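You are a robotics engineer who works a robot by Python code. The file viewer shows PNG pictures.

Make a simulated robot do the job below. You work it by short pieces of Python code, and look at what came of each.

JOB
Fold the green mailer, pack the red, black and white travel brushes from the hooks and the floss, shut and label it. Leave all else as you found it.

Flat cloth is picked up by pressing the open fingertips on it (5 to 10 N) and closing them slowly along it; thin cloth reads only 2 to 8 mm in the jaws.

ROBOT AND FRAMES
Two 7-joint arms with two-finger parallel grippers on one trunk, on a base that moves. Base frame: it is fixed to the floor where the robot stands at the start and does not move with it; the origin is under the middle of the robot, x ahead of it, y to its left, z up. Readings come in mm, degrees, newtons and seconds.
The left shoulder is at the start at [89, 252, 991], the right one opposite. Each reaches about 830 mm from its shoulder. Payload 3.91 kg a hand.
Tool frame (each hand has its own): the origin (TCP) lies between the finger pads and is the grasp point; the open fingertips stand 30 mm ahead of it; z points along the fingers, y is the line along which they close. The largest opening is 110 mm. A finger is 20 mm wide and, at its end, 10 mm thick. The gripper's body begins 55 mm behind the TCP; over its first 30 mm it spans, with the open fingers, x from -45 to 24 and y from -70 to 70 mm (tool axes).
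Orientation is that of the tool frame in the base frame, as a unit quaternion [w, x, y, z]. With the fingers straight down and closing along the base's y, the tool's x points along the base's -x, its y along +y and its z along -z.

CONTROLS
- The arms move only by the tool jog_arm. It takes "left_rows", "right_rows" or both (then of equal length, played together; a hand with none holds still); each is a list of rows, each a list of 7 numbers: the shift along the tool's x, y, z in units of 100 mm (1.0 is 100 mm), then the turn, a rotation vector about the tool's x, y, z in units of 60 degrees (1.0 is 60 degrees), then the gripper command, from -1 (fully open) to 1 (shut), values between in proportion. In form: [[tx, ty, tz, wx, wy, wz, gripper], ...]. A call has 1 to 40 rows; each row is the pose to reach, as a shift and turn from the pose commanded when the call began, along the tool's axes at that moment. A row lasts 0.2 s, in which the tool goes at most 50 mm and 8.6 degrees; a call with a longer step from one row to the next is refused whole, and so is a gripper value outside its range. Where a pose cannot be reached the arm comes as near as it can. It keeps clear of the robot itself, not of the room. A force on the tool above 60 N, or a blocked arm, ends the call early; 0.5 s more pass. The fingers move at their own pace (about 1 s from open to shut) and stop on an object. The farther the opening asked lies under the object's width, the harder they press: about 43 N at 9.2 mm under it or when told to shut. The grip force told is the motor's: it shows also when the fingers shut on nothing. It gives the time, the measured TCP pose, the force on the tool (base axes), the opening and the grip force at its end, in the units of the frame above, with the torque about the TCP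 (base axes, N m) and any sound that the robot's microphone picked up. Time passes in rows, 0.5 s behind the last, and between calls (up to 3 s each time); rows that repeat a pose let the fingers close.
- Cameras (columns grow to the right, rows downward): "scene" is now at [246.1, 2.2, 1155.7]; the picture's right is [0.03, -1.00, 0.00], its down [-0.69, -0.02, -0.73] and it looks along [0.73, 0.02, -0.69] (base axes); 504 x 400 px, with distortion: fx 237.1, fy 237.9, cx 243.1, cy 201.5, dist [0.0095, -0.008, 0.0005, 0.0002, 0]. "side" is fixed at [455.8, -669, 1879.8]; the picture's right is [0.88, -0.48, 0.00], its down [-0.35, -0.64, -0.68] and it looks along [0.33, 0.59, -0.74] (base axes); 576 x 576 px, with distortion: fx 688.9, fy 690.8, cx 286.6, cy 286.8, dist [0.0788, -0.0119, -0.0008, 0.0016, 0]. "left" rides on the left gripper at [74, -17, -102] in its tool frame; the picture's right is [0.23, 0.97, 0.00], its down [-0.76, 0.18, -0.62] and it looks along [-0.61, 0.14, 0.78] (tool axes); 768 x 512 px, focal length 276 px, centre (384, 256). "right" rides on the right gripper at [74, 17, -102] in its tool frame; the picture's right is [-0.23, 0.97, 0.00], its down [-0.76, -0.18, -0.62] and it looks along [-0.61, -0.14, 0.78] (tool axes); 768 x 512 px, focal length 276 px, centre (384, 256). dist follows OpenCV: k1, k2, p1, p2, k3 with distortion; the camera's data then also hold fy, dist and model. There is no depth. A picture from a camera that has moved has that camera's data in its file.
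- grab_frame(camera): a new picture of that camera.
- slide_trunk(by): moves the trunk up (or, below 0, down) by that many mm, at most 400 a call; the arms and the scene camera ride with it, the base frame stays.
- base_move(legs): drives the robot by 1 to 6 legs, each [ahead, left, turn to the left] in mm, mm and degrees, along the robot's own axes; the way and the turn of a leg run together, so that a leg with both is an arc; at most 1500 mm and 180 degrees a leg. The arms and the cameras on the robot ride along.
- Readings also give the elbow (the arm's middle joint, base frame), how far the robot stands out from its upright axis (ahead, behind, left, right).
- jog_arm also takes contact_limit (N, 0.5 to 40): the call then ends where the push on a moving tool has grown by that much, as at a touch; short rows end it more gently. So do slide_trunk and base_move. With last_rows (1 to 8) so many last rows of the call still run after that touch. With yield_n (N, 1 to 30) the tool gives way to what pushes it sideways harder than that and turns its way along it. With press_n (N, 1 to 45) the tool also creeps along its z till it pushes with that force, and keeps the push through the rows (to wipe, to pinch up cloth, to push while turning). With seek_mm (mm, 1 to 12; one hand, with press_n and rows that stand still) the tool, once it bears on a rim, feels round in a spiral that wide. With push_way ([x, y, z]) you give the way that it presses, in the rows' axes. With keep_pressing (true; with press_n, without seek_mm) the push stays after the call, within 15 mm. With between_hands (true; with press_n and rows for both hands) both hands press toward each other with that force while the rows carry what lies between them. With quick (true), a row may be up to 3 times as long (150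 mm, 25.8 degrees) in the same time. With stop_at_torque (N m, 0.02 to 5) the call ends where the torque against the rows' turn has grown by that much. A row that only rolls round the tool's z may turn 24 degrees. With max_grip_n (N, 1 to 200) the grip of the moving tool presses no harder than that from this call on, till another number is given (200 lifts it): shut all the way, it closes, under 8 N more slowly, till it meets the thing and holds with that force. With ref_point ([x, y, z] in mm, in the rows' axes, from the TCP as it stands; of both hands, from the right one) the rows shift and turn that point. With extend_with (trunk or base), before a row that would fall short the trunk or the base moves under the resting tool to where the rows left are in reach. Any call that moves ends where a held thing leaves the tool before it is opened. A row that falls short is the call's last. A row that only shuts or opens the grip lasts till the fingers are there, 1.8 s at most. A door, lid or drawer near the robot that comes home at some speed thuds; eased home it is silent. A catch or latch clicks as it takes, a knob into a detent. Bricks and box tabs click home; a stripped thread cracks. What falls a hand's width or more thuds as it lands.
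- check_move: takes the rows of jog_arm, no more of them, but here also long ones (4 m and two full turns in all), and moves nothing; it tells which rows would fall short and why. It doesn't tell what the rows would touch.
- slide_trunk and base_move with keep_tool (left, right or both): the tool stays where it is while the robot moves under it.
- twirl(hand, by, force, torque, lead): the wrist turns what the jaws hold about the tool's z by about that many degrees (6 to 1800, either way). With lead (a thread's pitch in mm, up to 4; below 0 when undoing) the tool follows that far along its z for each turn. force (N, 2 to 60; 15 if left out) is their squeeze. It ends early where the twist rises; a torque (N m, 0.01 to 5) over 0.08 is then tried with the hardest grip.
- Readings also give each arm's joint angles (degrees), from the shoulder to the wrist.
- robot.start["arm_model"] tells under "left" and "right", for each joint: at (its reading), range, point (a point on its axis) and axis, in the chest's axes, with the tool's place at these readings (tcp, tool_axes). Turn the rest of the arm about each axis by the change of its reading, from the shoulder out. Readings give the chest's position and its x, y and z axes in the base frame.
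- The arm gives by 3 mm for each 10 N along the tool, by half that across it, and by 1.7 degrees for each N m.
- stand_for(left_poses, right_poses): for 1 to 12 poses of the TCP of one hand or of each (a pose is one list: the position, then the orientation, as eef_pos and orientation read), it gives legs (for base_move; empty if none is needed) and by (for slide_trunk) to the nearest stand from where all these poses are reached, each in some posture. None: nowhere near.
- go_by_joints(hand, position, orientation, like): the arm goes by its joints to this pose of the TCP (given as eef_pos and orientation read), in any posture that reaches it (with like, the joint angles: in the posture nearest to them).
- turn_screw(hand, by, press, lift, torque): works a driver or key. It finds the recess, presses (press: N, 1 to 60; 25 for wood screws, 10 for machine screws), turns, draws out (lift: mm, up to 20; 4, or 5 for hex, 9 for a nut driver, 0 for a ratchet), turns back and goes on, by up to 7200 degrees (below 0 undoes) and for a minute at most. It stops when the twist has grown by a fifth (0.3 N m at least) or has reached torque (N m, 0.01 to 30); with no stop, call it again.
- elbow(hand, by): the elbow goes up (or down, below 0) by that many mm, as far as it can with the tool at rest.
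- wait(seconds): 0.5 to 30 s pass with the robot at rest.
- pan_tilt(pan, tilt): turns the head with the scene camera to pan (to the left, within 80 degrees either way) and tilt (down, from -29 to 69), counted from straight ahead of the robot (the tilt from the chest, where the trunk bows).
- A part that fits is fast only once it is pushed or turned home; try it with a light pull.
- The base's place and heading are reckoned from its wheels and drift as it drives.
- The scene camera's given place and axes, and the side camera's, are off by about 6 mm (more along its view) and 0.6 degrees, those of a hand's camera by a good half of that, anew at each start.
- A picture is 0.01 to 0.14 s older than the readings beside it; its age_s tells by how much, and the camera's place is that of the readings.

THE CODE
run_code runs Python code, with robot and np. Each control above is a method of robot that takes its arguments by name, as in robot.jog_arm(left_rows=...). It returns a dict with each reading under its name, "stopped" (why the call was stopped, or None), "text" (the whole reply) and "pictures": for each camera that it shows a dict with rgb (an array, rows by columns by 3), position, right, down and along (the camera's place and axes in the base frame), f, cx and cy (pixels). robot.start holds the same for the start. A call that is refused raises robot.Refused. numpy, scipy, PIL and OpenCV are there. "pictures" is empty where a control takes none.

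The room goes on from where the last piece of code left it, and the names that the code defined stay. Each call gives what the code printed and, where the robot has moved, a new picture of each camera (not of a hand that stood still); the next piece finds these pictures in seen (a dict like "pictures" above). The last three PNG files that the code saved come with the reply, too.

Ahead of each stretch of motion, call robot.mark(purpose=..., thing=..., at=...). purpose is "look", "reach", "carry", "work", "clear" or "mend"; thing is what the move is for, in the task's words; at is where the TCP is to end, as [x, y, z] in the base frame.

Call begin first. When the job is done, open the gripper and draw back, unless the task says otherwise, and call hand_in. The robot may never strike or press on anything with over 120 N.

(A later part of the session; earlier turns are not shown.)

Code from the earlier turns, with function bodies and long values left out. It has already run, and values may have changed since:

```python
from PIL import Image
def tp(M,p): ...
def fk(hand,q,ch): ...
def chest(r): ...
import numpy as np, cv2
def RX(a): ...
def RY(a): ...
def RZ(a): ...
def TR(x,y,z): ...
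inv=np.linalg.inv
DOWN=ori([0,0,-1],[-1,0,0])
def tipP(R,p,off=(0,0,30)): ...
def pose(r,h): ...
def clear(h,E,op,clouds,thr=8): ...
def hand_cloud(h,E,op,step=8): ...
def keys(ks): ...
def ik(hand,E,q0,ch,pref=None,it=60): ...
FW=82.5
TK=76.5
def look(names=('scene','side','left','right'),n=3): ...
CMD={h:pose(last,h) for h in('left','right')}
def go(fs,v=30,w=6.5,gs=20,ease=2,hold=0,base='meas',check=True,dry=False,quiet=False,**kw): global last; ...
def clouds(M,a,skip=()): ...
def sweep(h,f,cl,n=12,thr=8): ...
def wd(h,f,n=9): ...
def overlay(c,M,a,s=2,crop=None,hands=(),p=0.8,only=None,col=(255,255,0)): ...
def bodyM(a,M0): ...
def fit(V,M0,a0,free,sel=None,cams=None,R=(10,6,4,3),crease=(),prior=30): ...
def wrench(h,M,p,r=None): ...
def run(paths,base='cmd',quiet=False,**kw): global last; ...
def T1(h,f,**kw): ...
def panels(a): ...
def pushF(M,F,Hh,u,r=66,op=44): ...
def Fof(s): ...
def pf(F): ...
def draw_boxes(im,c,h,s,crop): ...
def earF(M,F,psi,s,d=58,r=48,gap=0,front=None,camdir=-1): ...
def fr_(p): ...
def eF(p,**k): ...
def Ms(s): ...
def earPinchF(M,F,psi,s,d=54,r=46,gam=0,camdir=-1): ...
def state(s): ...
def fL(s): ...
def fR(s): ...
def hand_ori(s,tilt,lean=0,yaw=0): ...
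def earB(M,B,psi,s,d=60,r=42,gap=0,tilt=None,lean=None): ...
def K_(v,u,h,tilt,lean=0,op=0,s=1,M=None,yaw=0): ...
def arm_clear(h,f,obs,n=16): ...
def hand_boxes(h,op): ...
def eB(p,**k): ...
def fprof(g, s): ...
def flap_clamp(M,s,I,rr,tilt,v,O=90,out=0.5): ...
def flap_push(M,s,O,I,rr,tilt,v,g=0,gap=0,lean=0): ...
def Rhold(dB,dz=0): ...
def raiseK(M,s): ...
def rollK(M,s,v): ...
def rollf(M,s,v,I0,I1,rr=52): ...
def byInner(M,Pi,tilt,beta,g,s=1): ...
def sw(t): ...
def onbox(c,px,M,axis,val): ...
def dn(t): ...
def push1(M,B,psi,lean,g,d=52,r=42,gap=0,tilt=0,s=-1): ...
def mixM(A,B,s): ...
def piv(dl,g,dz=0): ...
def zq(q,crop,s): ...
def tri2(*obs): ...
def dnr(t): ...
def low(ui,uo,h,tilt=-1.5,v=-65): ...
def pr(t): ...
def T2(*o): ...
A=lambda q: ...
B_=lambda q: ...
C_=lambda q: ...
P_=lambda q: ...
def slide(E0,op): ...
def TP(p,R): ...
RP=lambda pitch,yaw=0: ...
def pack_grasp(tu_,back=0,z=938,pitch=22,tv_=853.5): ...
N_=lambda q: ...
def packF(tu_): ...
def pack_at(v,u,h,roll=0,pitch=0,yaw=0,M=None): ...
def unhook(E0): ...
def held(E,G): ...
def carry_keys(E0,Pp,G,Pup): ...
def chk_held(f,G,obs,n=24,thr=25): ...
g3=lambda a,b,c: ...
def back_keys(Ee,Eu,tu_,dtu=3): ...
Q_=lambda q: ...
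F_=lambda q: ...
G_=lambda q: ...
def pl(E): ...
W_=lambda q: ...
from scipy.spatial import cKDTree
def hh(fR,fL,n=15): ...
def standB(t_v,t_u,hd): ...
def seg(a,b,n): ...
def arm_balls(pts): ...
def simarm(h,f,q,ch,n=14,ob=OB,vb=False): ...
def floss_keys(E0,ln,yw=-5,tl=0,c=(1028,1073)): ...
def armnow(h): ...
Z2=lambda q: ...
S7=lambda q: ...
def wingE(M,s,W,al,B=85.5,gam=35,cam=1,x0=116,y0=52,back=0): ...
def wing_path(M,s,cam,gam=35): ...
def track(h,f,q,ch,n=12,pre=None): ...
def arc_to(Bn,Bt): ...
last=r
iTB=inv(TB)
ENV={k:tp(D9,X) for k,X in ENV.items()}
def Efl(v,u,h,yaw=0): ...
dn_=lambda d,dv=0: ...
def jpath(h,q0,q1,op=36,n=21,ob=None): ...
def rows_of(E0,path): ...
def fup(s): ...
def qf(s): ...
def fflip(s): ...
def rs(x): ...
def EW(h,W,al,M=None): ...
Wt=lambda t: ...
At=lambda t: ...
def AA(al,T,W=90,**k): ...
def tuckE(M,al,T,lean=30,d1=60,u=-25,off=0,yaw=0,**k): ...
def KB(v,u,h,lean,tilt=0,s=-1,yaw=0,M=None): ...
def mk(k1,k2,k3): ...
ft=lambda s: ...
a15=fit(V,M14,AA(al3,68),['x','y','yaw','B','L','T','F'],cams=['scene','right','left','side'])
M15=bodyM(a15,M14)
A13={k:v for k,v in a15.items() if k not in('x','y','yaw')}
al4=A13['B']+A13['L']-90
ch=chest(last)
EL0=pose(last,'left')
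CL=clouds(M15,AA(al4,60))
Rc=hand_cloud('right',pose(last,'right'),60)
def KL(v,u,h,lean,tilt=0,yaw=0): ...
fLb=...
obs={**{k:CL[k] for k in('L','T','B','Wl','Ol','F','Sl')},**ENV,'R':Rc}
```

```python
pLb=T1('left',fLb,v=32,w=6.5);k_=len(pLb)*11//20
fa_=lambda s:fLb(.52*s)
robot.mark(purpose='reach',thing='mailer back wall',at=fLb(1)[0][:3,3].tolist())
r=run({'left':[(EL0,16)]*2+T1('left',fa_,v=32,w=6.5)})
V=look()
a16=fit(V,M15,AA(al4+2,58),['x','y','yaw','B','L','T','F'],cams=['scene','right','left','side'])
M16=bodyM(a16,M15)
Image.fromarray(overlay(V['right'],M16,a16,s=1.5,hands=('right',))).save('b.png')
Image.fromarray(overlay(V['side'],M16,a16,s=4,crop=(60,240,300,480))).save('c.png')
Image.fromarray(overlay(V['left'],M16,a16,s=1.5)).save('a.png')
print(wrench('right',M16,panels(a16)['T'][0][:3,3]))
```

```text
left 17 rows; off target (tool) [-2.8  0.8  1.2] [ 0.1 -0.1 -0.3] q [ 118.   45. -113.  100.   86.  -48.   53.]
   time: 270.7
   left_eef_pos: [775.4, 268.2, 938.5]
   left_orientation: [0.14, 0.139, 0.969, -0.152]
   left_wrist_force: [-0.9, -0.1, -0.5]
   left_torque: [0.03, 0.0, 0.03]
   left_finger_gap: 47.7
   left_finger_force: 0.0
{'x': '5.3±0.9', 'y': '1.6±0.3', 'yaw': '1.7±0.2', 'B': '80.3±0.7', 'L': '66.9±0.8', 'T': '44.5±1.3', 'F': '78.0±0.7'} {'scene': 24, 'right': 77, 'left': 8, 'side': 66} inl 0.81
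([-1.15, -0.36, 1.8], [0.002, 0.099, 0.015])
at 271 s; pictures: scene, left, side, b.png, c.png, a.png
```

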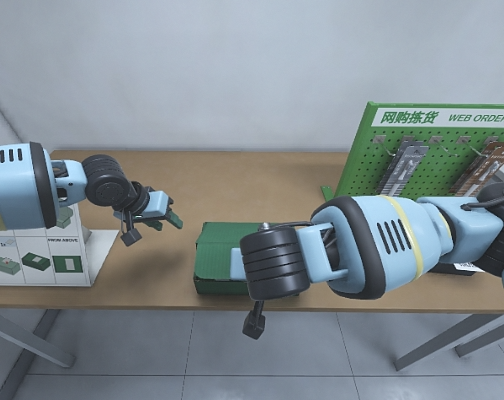

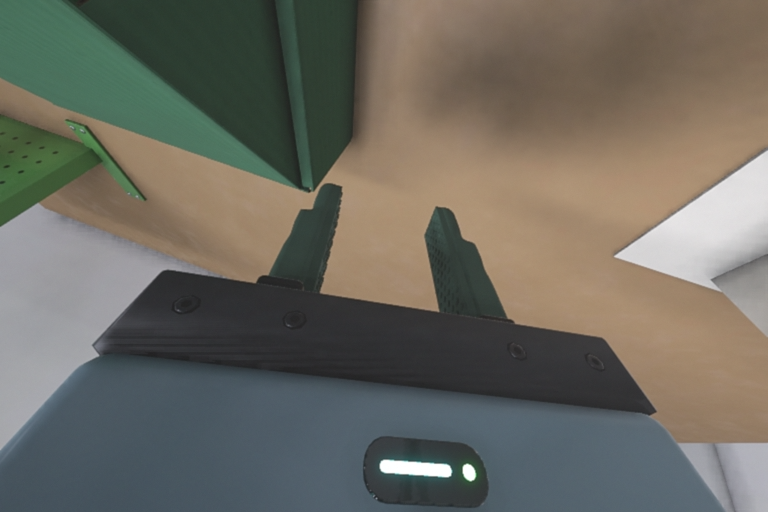

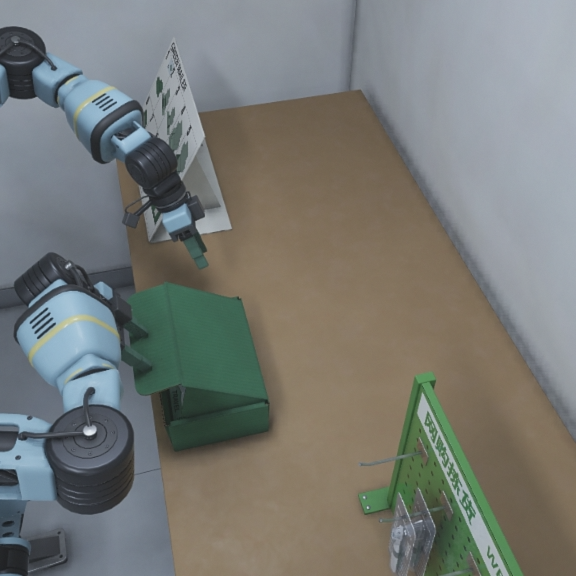

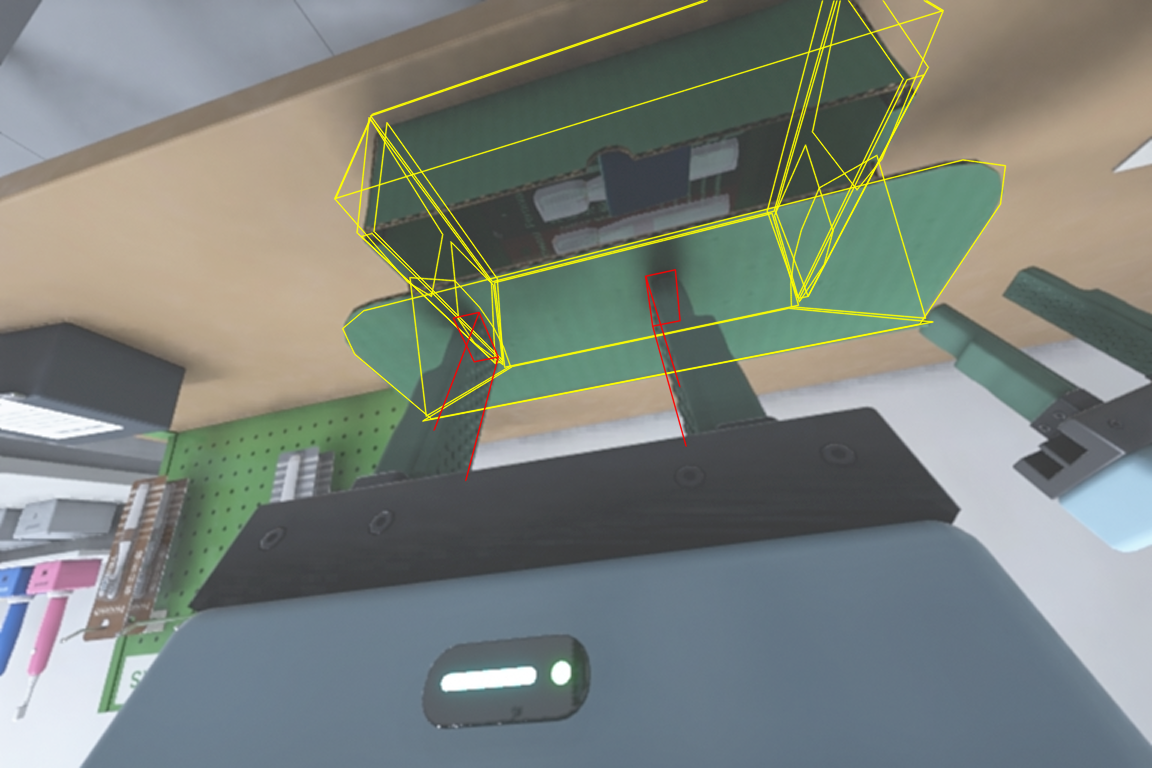

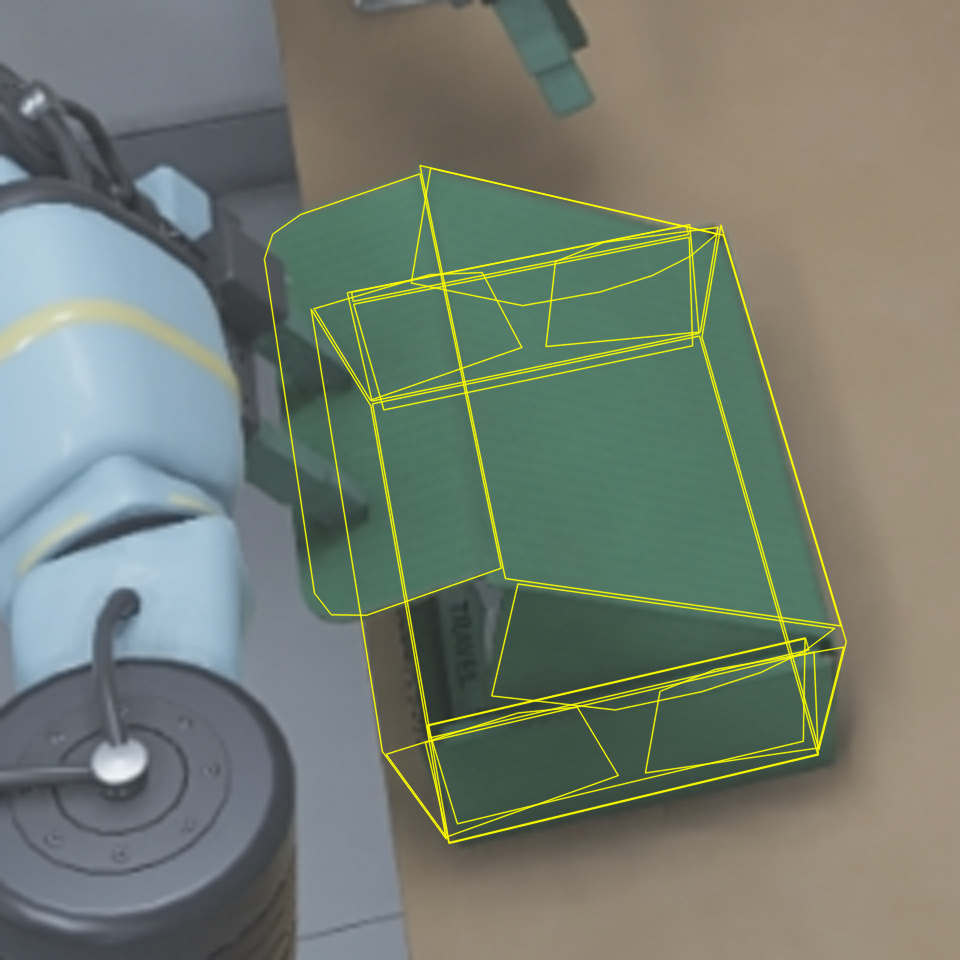

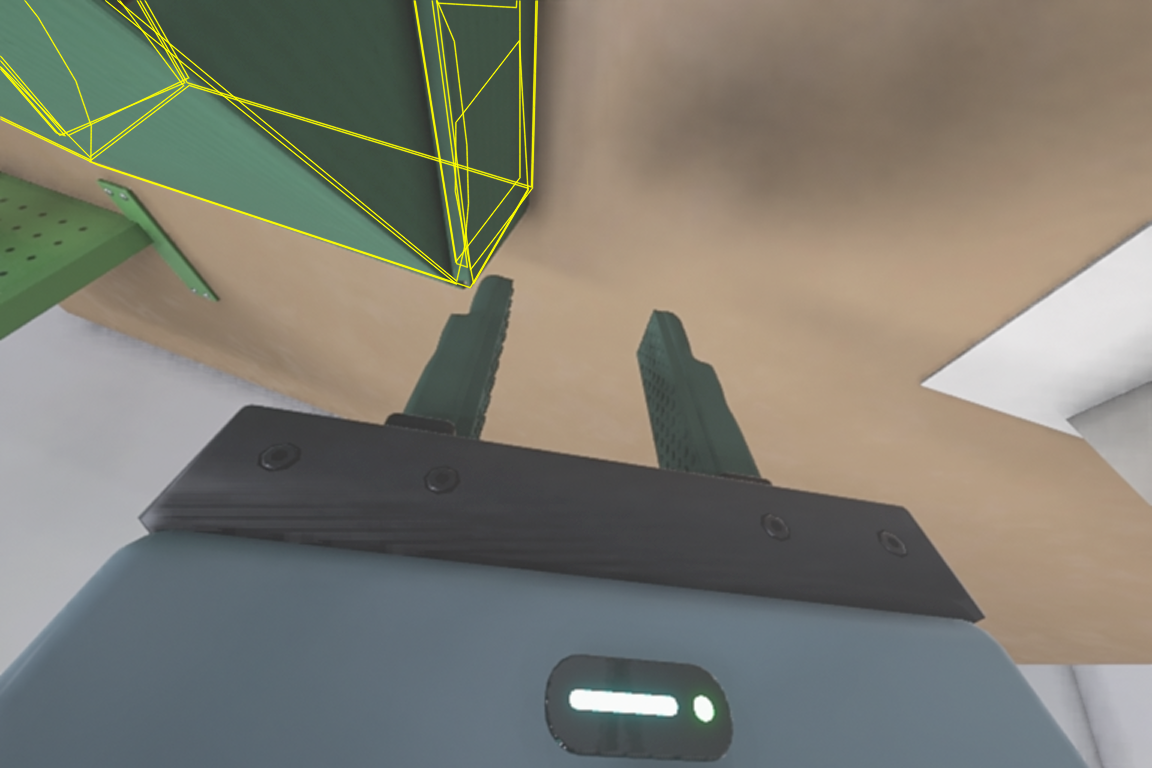

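```python
a0={**AA(57,45),'x':17,'y':0,'yaw':1,'B':87.5,'L':59.5,'F':85}
a16=fit(V,M15,a0,['x','y','yaw','L','T'],cams=['scene','right','left','side'],R=(6,4,3))
a16=fit(V,M15,a16,['x','y','yaw','L','T','B','F'],cams=['scene','right','left','side'],R=(4,3,3))
M16=bodyM(a16,M15)
Image.fromarray(overlay(V['right'],M16,a16,s=2,crop=(180,0,720,330))).save('b.png')
Image.fromarray(overlay(V['side'],M16,a16,s=4,crop=(60,240,300,480))).save('c.png')
Image.fromarray(overlay(V['left'],M16,a16,s=2,crop=(0,0,450,260))).save('a.png')
PT=M16@panels(a16)['T'][0]
for sx in(1,-1):
    for y in(-35,35): print(sx,y,tp(inv(PT)@pose(last,'right'),[10*sx,y,30]).round(1))
print(np.round(iTB@M16,2))
```

```text
{'x': '15.5±0.2', 'y': '0.5±0.3', 'yaw': '0.6±0.1', 'L': '60.3±0.2', 'T': '43.5±1.0'} {'scene': 25, 'right': 100, 'left': 15, 'side': 62} inl 0.85
{'x': '16.5±0.8', 'y': '0.3±0.3', 'yaw': '0.5±0.2', 'L': '59.1±0.8', 'T': '44.0±1.1', 'B': '88.5±0.7', 'F': '84.4±0.5'} {'scene': 26, 'right': 101, 'left': 14, 'side': 65} inl 0.87
1 -35 [ 60.9 -61.3   0.7]
1 35 [60.1  8.7  0.9]
-1 -35 [ 41.9 -61.5  -5.7]
-1 35 [41.2  8.5 -5.5]
[[  1.    0.    0.  660.9]
 [ -0.    1.    0.  237.4]
 [ -0.   -0.    1.  780.9]
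 [  0.    0.    0.    1. ]]
at 271 s; pictures: b.png, c.png, a.png
```

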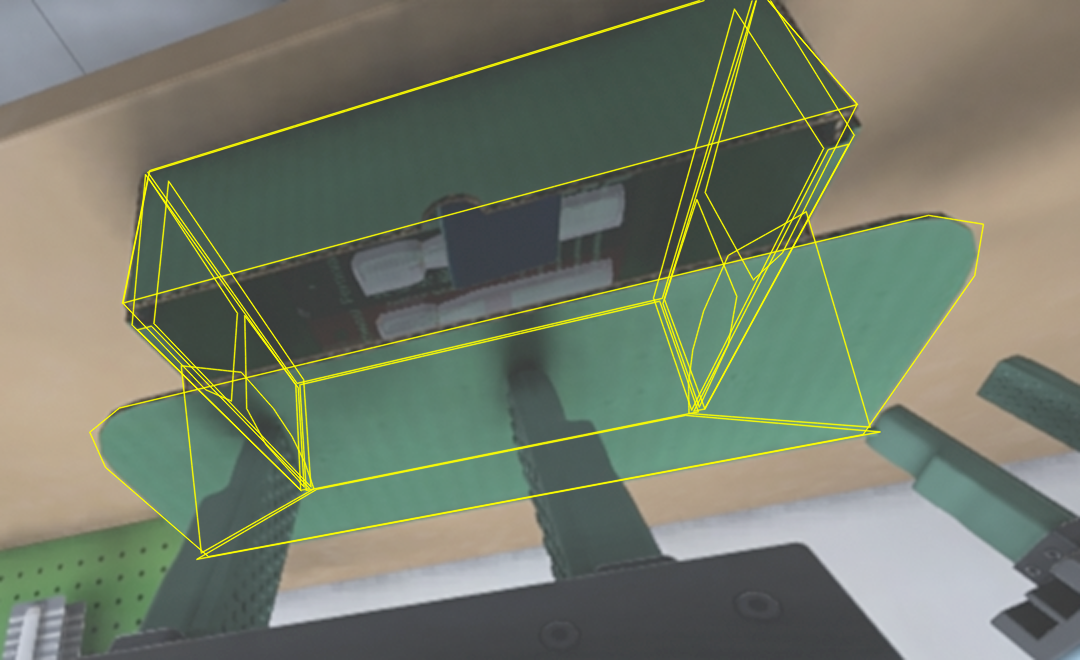

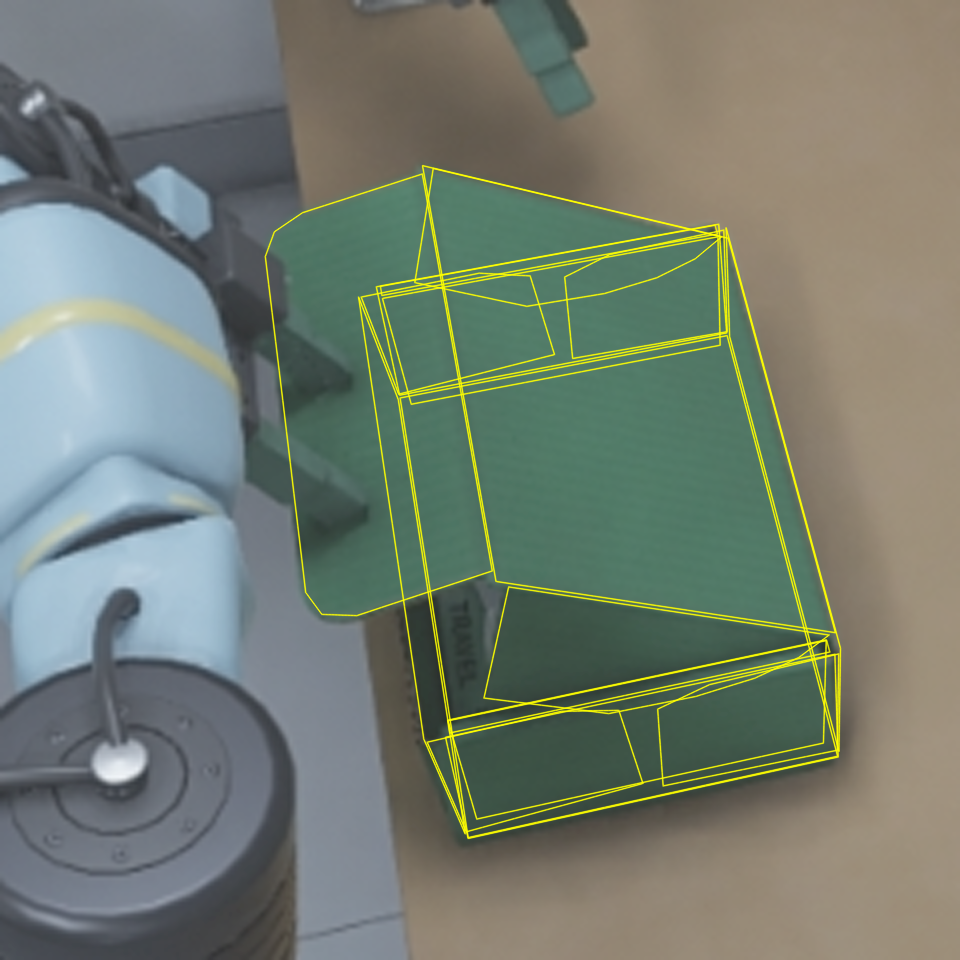

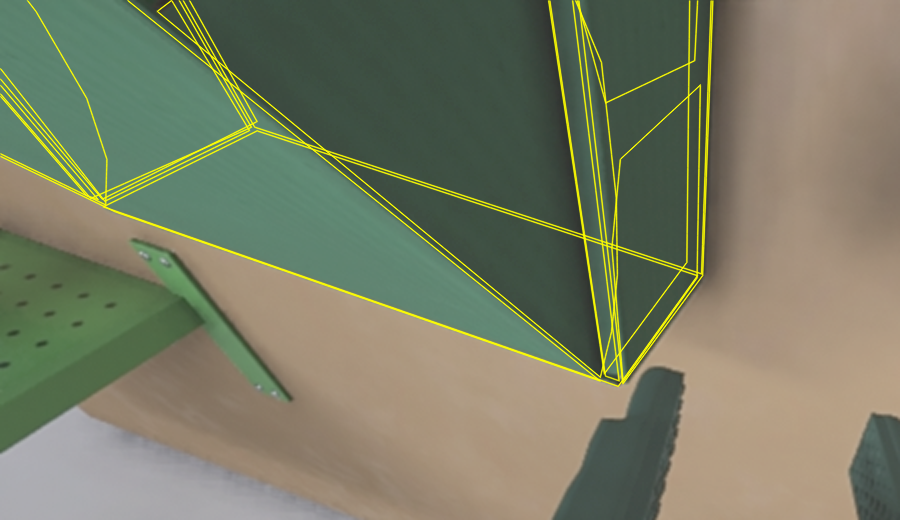

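```python
A13={k:v for k,v in a16.items() if k not in('x','y','yaw')};B0=A13['B'];al5=A13['B']+A13['L']-90
def KL(v,u,h,lean,tilt=0,yaw=0): return KB(v,u,h,lean,tilt,1,yaw,M16)
CL=clouds(M16,AA(al5,44));EL0=pose(last,'left');CMD['left']=EL0
fLb=keys([(EL0,48),(KL(92,155,118,7,19),58),(KL(114,100,92,1,20),66),(KL(110,42,68,-.5,20),70),(KL(100,15,60,-.5,20),70)])
obs={**{k:CL[k] for k in('L','T','B','Wl','Ol','F','Sl')},**ENV,'R':hand_cloud('right',pose(last,'right'),60)}
sweep('left',fLb,obs,n=15,thr=13)
robot.mark(purpose='reach',thing='mailer back wall',at=fLb(1)[0][:3,3].tolist())
r=go({'left':fLb},v=24,w=5,ease=3,hold=1)
print(np.round(inv(M16)@pose(last,'left')@TR(0,0,30),2))
V=look()
a17=fit(V,M16,A13,['x','y','yaw','L','T'],cams=['scene','right','left','side'],R=(4,3,3))
M17=bodyM(a17,M16)
Image.fromarray(overlay(V['left'],M17,a17,s=1.5,hands=('left',))).save('a.png')
```

```text
0.93 [('f-', 'L', 10.3), ('F+', 'L', 10.3), ('F-', 'L', 12.7), ('f+', 'B', 10.1), ('f-', 'B', 9.8), ('F+', 'B', 9.8), ('F-', 'B', 12.9)]
1.0 [('f-', 'L', 3.6), ('F+', 'L', 3.6), ('F-', 'L', 4.5), ('f+', 'B', 3.4), ('f-', 'B', 3.1), ('F+', 'B', 3.1), ('F-', 'B', 4.8)]
left 15 rows; off target (tool) [ 0.3 -1.5 -1.2] [-0.   0.   0.1] q [ 100.   -0. -103.   33.  114.  -65.   26.]
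   time: 273.9
   left_eef_pos: [809.5, 70.3, 870.7]
   left_orientation: [-0.025, 0.119, 0.978, -0.172]
   left_wrist_force: [-0.4, -0.6, 0.7]
   left_torque: [0.0, -0.01, 0.0]
   left_finger_gap: 69.8
   left_finger_force: 0.0
[[-1.  -0.  -0.  99.7]
 [ 0.   0.9 -0.3 14.1]
 [ 0.  -0.3 -0.9 61.6]
 [ 0.   0.   0.   1. ]]
{'x': '0.0±0.3', 'y': '-1.1±0.3', 'yaw': '-0.4±0.2', 'L': '59.3±0.2', 'T': '42.8±0.9'} {'scene': 26, 'right': 103, 'side': 66} inl 0.88
at 274 s; pictures: scene, left, side, a.png
```

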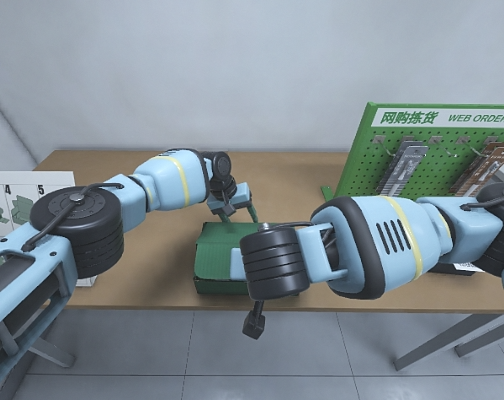

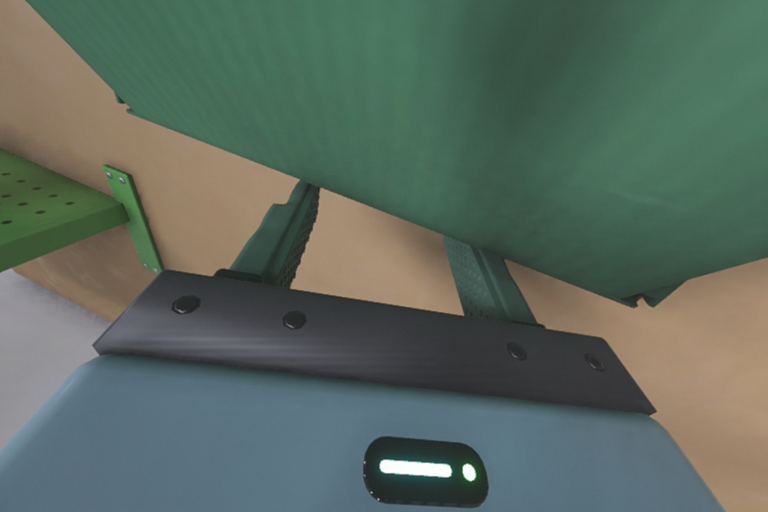

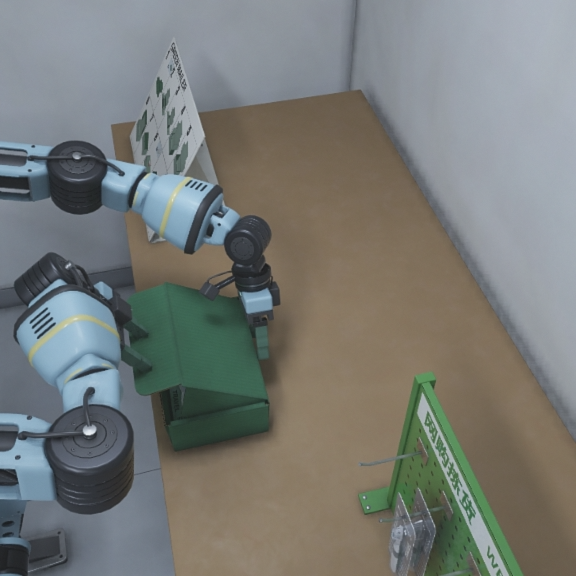

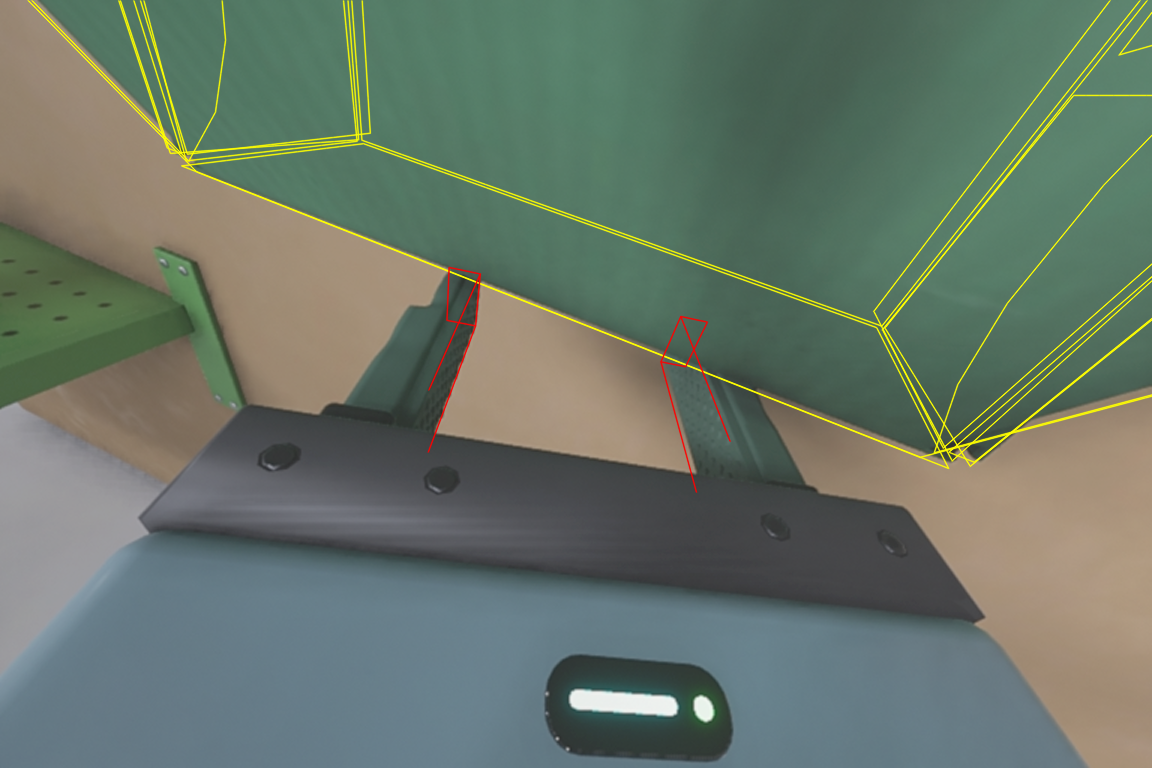

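```python
Mx=lambda s:M16@TR(3*min(1,s*4),0,0)
alf=lambda s:np.interp(s,[0,.8,1],[al5,57,59]);Tf=lambda s:np.interp(s,[0,.8,1],[44,96,103])
fl=lambda s:(tuckE(Mx(s),alf(s),Tf(s),d1=60.5,u=-26,off=-2.5),60)
print(np.round((inv(CMD['right'])@fl(0)[0])[:3,3],1))
for s in(.5,.8,1):
    PT=panels(AA(alf(s),Tf(s)))['T'][0];print(tp(PT,[TK,0,0]).round(1),clear('right',fl(s)[0],60,clouds(Mx(s),AA(alf(s),Tf(s)),skip=('T',)),15))
print('front wall top',tp(panels(A13)['F'][0],[-FW,0,0]).round(1))
robot.mark(purpose='work',thing='mailer tuck flap',at=fl(1)[0][:3,3].tolist())
r=run({'right':[fl(s) for s in np.linspace(0,1,14)[1:]]+[fl(1)]*2},contact_limit=10)
V=look()
a18=fit(V,Mx(1),AA(59,101),['x','y','yaw','L','T'],cams=['scene','right','left','side'],R=(8,5,3,3))
M18=bodyM(a18,Mx(1))
Image.fromarray(overlay(V['right'],M18,a18,s=2,crop=(130,0,720,380))).save('b.png')
Image.fromarray(overlay(V['side'],M18,a18,s=4,crop=(60,240,300,480))).save('c.png')
print(wrench('right',M18,panels(a18)['T'][0][:3,3]),last['left_wrist_force'],tp(panels(a18)['T'][0],[TK,0,0]).round(1))
```

```text
[ 1.5 -0.4  0.2]
[-107.8    0.   121.1] []
[-87.    0.  106.1] []
[-79.    0.   96.5] []
front wall top [-93.   0.  83.]
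right 15 rows; off target (tool) [ 1.1 -0.2 -1.1] [-0.3 -0.1 -0.4] q [ 99.  20. -96. 117.  46. -90.  99.]
   time: 277.2
   right_eef_pos: [614.2, 66.4, 932.6]
   right_orientation: [0.258, 0.112, 0.959, -0.03]
   right_wrist_force: [-4.2, 1.1, 3.3]
   right_mean force: [-4.61, 2.08, 3.04]
   right_torque: [0.01, 0.02, 0.08]
   right_finger_gap: 60.1
   right_finger_force: 0.0
{'x': '1.2±0.3', 'y': '-0.3±0.3', 'yaw': '-0.1±0.2', 'L': '60.9±0.2', 'T': '99.6±0.5'} {'scene': 43, 'right': 84, 'side': 72} inl 0.8
([-4.97, 0.91, 3.04], [-0.059, 0.216, -0.083]) [5.6, 0.3, 0.2] [-83.4   0.   96.7]
at 277 s; pictures: scene, right, side, b.png, c.png
```

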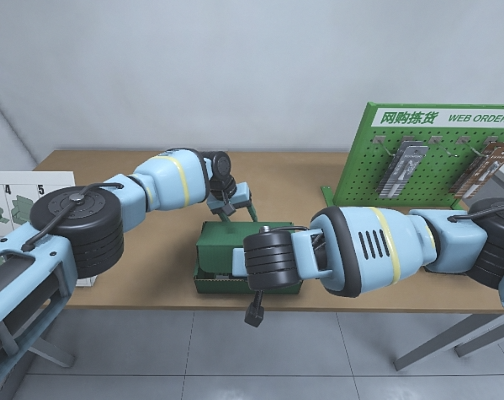

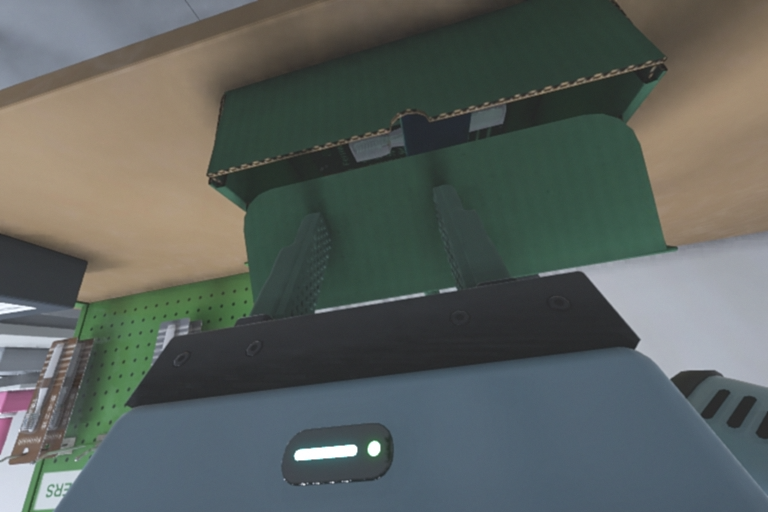

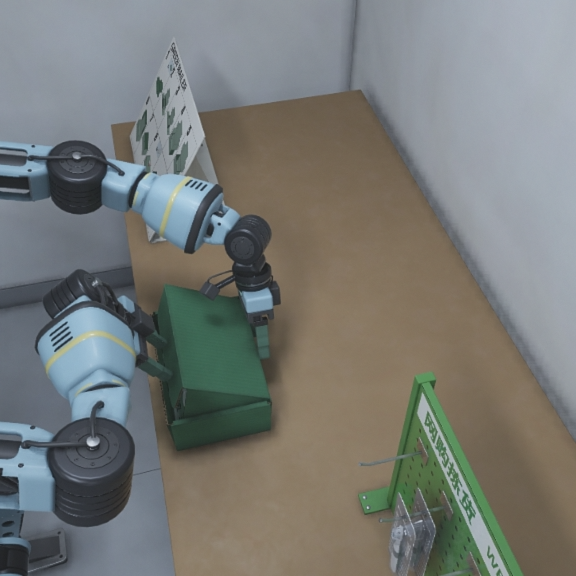

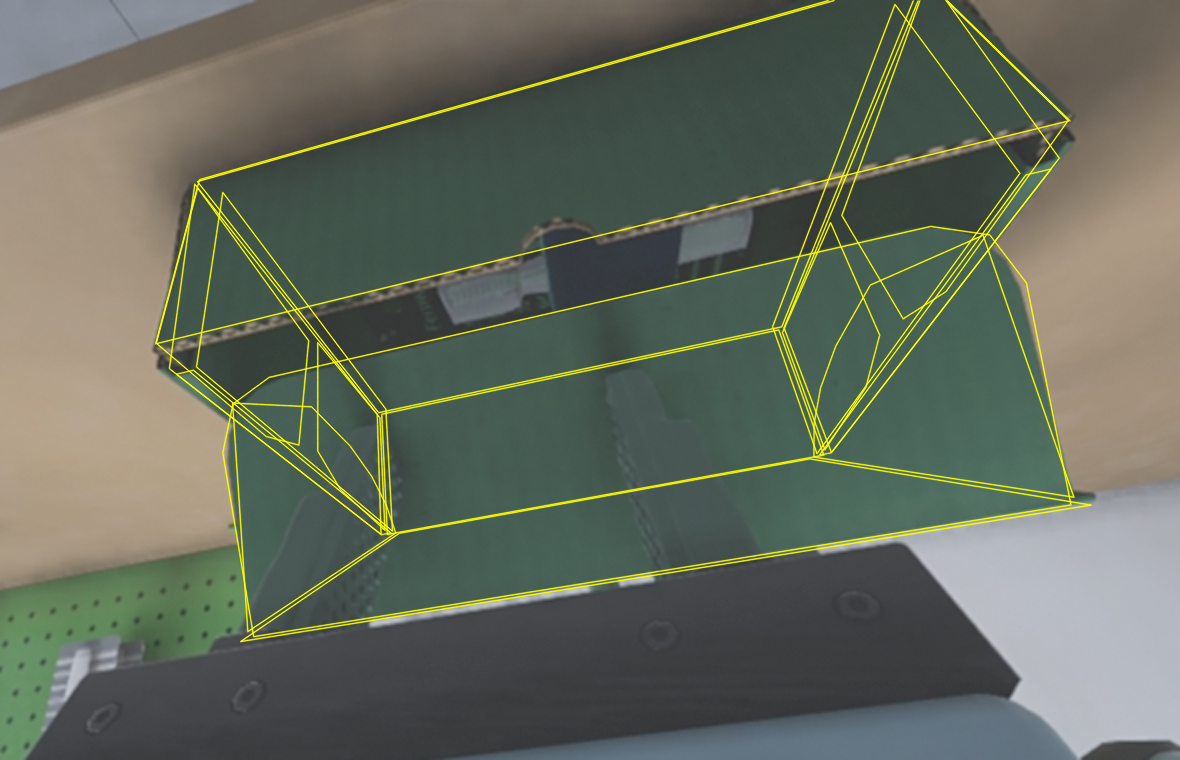

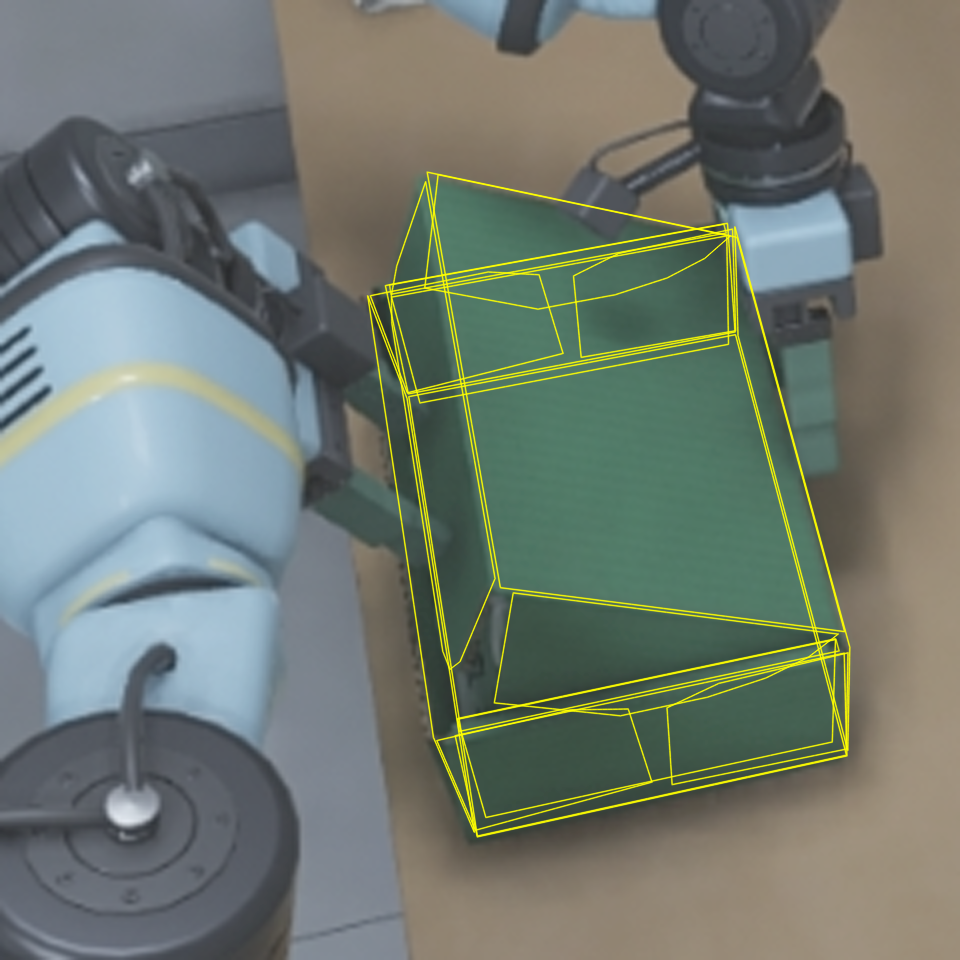

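```python
M1_=Mx(1)
alf=lambda s:np.interp(s,[0,.3,1],[59,61.8,68.5]);Tf=lambda s:np.interp(s,[0,.3,1],[103,105,101])
fl=lambda s:(tuckE(M1_,alf(s),Tf(s),d1=60.5,u=-26,off=-2.5,lean=30-7*s),60)
for s in(.3,.6,.8,1):
    PT=panels(AA(alf(s),Tf(s)-3.4))['T'][0];print(tp(PT,[TK,0,0]).round(1),clear('right',fl(s)[0],60,clouds(M18,AA(alf(s),Tf(s)-3.4),skip=('T',)),15))
robot.mark(purpose='work',thing='mailer tuck flap',at=fl(1)[0][:3,3].tolist())
r=run({'right':[fl(s) for s in np.linspace(0,1,10)[1:]]+[fl(1)]*2},contact_limit=7)
V=look()
a19=fit(V,M18,AA(68,98),['x','y','yaw','L','T'],cams=['scene','right','left','side'],R=(8,5,3,3))
M19=bodyM(a19,M18)
Image.fromarray(np.vstack([overlay(V['right'],None,a19,s=2,crop=(130,0,768,330)),overlay(V['right'],M19,a19,s=2,crop=(130,0,768,330),only=('T','F','L'))])).save('b.png')
Image.fromarray(overlay(V['side'],None,a19,s=4,crop=(60,240,300,480))).save('c.png')
print(wrench('right',M19,panels(a19)['T'][0][:3,3]),last['left_wrist_force'],tp(panels(a19)['T'][0],[TK,0,0]).round(1))
```

```text
[-81.2   0.   88.9] []
[-83.4   0.   81.2] []
[-84.7   0.   75.9] []
[-85.8   0.   70.6] [('f+', 'F', 13.9), ('f-', 'F', 13.9)]
right 11 rows; off target (tool) [ 0.5  0.2 -0.4] [-0.3 -0.1 -0.4] q [ 98.  20. -96. 113.  52. -87.  96.]
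   time: 279.6
   right_eef_pos: [611.1, 67.5, 909.5]
   right_orientation: [0.199, 0.114, 0.973, -0.023]
   right_wrist_force: [-2.2, 0.3, 0.2]
   right_mean force: [-2.77, 0.52, 1.12]
   right_torque: [0.05, 0.03, 0.07]
   right_finger_gap: 60.3
   right_finger_force: 0.0
{'x': '0.4±0.3', 'y': '-1.1±0.4', 'yaw': '-0.3±0.2', 'L': '71.8±1.2', 'T': '96.9±1.0'} {'scene': 27, 'right': 47, 'side': 53} inl 0.79
([-2.81, -0.18, 1.12], [0.011, 0.104, 0.004]) [3.2, -0.3, -0.5] [-86.2   0.   65.4]
at 280 s; pictures: scene, right, side, b.png, c.png
```

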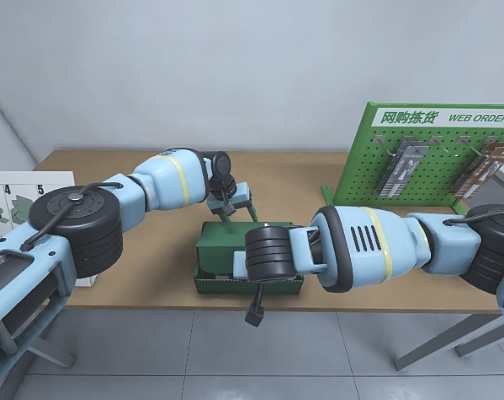

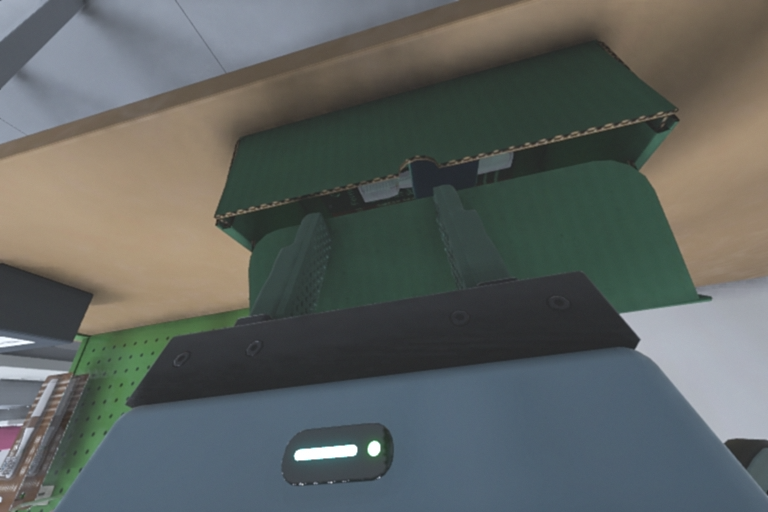

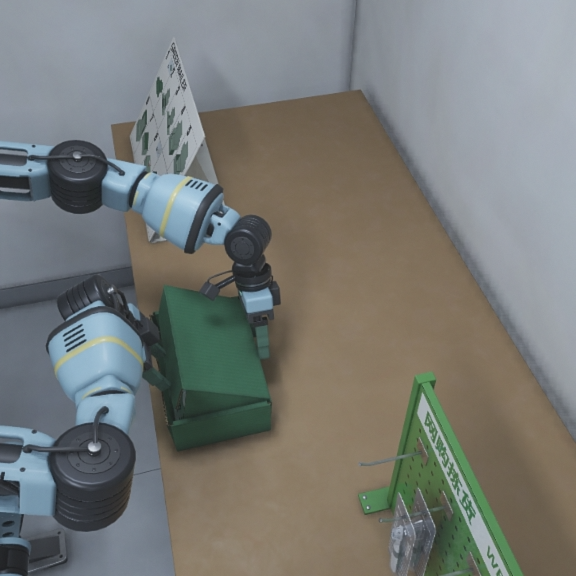

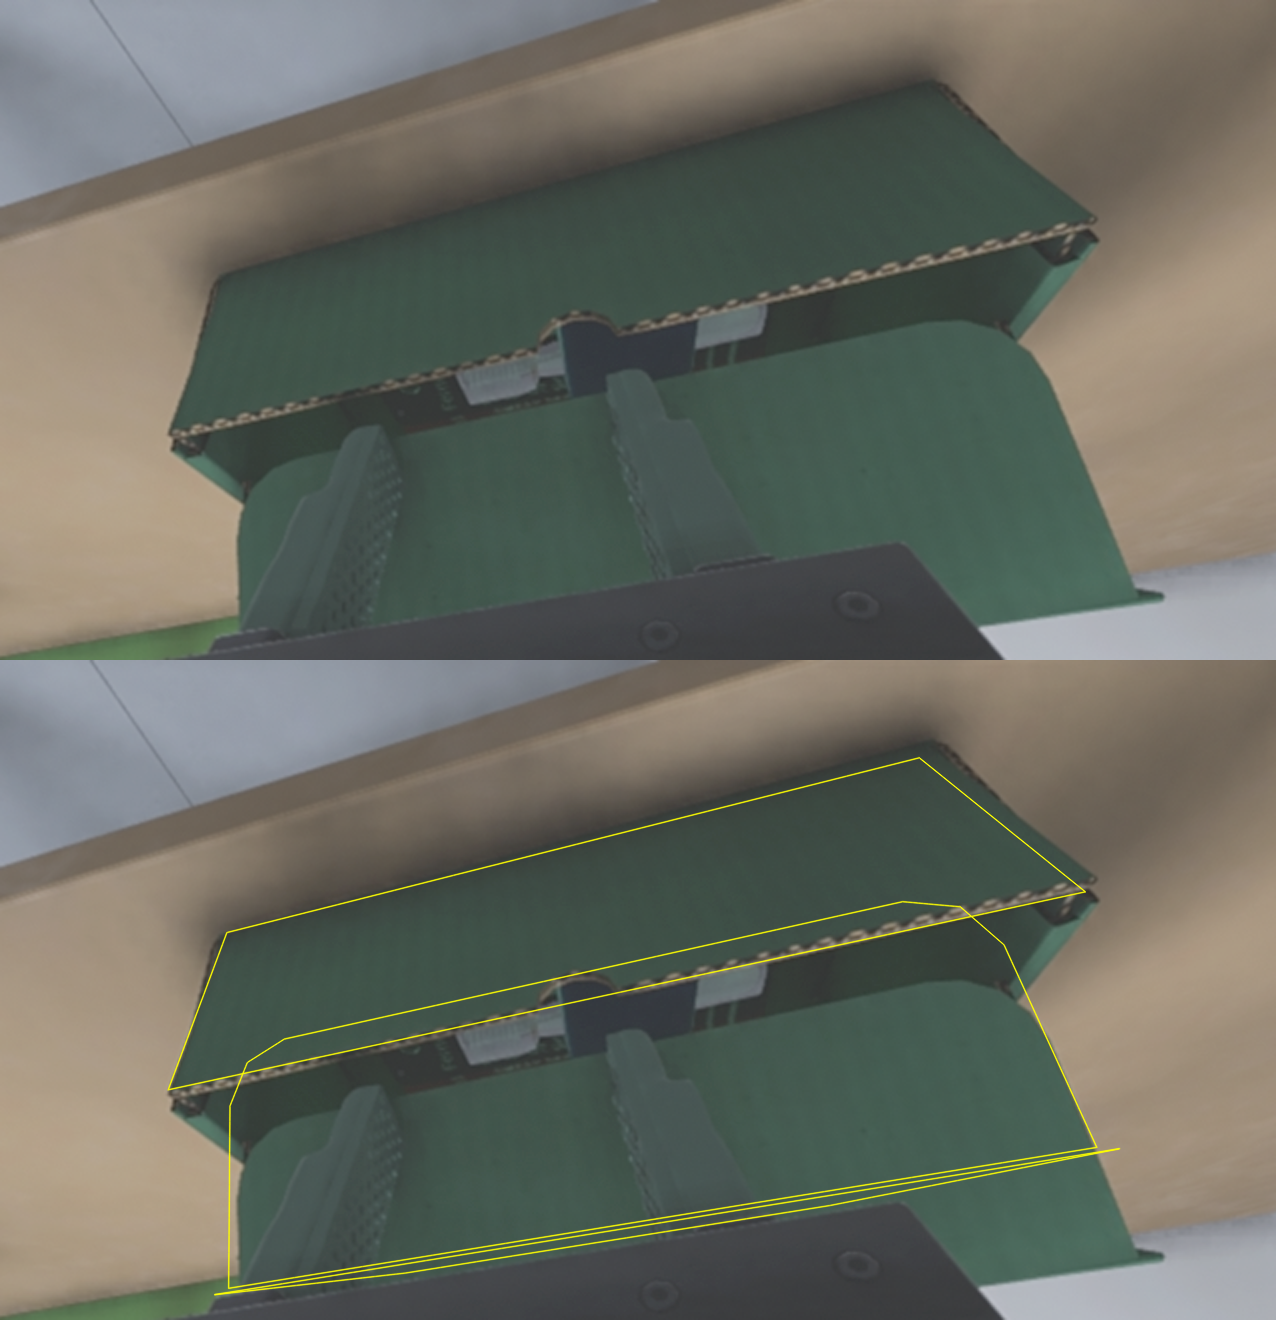

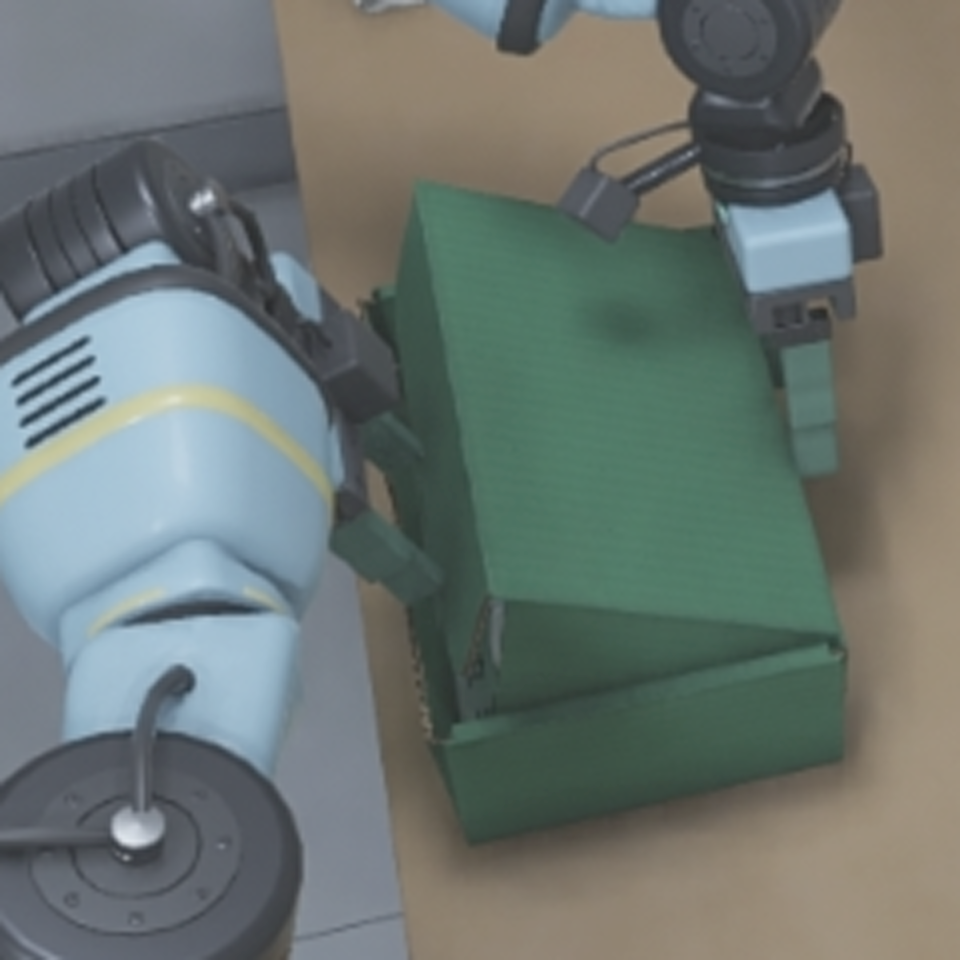

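```python
a19=fit(V,M18,AA(61,100),['x','y','yaw','L','T'],cams=['scene','right','left','side'],R=(8,5,3,3))
M19=bodyM(a19,M18)
Image.fromarray(overlay(V['right'],M19,a19,s=2,crop=(130,0,768,330),only=('T','F','L'))).save('b.png')
Image.fromarray(overlay(V['side'],M19,a19,s=4,crop=(60,240,300,480))).save('c.png')
Image.fromarray(overlay(V['scene'],M19,a19,s=6,crop=(170,200,330,310),only=('T','F','L'))).save('a.png')
PT=M19@panels(a19)['T'][0]
print(wrench('right',M19,panels(a19)['T'][0][:3,3]),wrench('right',M19,panels(a19)['L'][0][:3,3]),tp(panels(a19)['T'][0],[TK,0,0]).round(1))
for sx in(1,-1):
    for y in(-35,35): print(sx,y,tp(inv(PT)@pose(last,'right'),[10*sx,y,30]).round(1),tp(inv(M19)@pose(last,'right'),[10*sx,y,30]).round(1))
```

```text
{'x': '-0.3±0.4', 'y': '0.5±0.4', 'yaw': '-0.1±0.2', 'L': '62.1±0.2', 'T': '101.2±0.5'} {'scene': 48, 'right': 74, 'side': 75} inl 0.77
([-2.81, -0.17, 1.12], [0.006, 0.187, 0.002]) ([-2.81, -0.17, 1.12], [0.019, 0.124, 0.026]) [-81.6   0.   92.5]
1 -35 [ 75.7 -61.3 -12.1] [-92.8 -61.3  97. ]
1 35 [ 75.8   8.7 -12.9] [-93.6   8.7  97.1]
-1 -35 [ 62.5 -61.1   2.9] [-74.4 -61.1 104.9]
-1 35 [62.7  8.9  2.2] [-75.2   8.9 105. ]
at 280 s; pictures: b.png, c.png, a.png
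```

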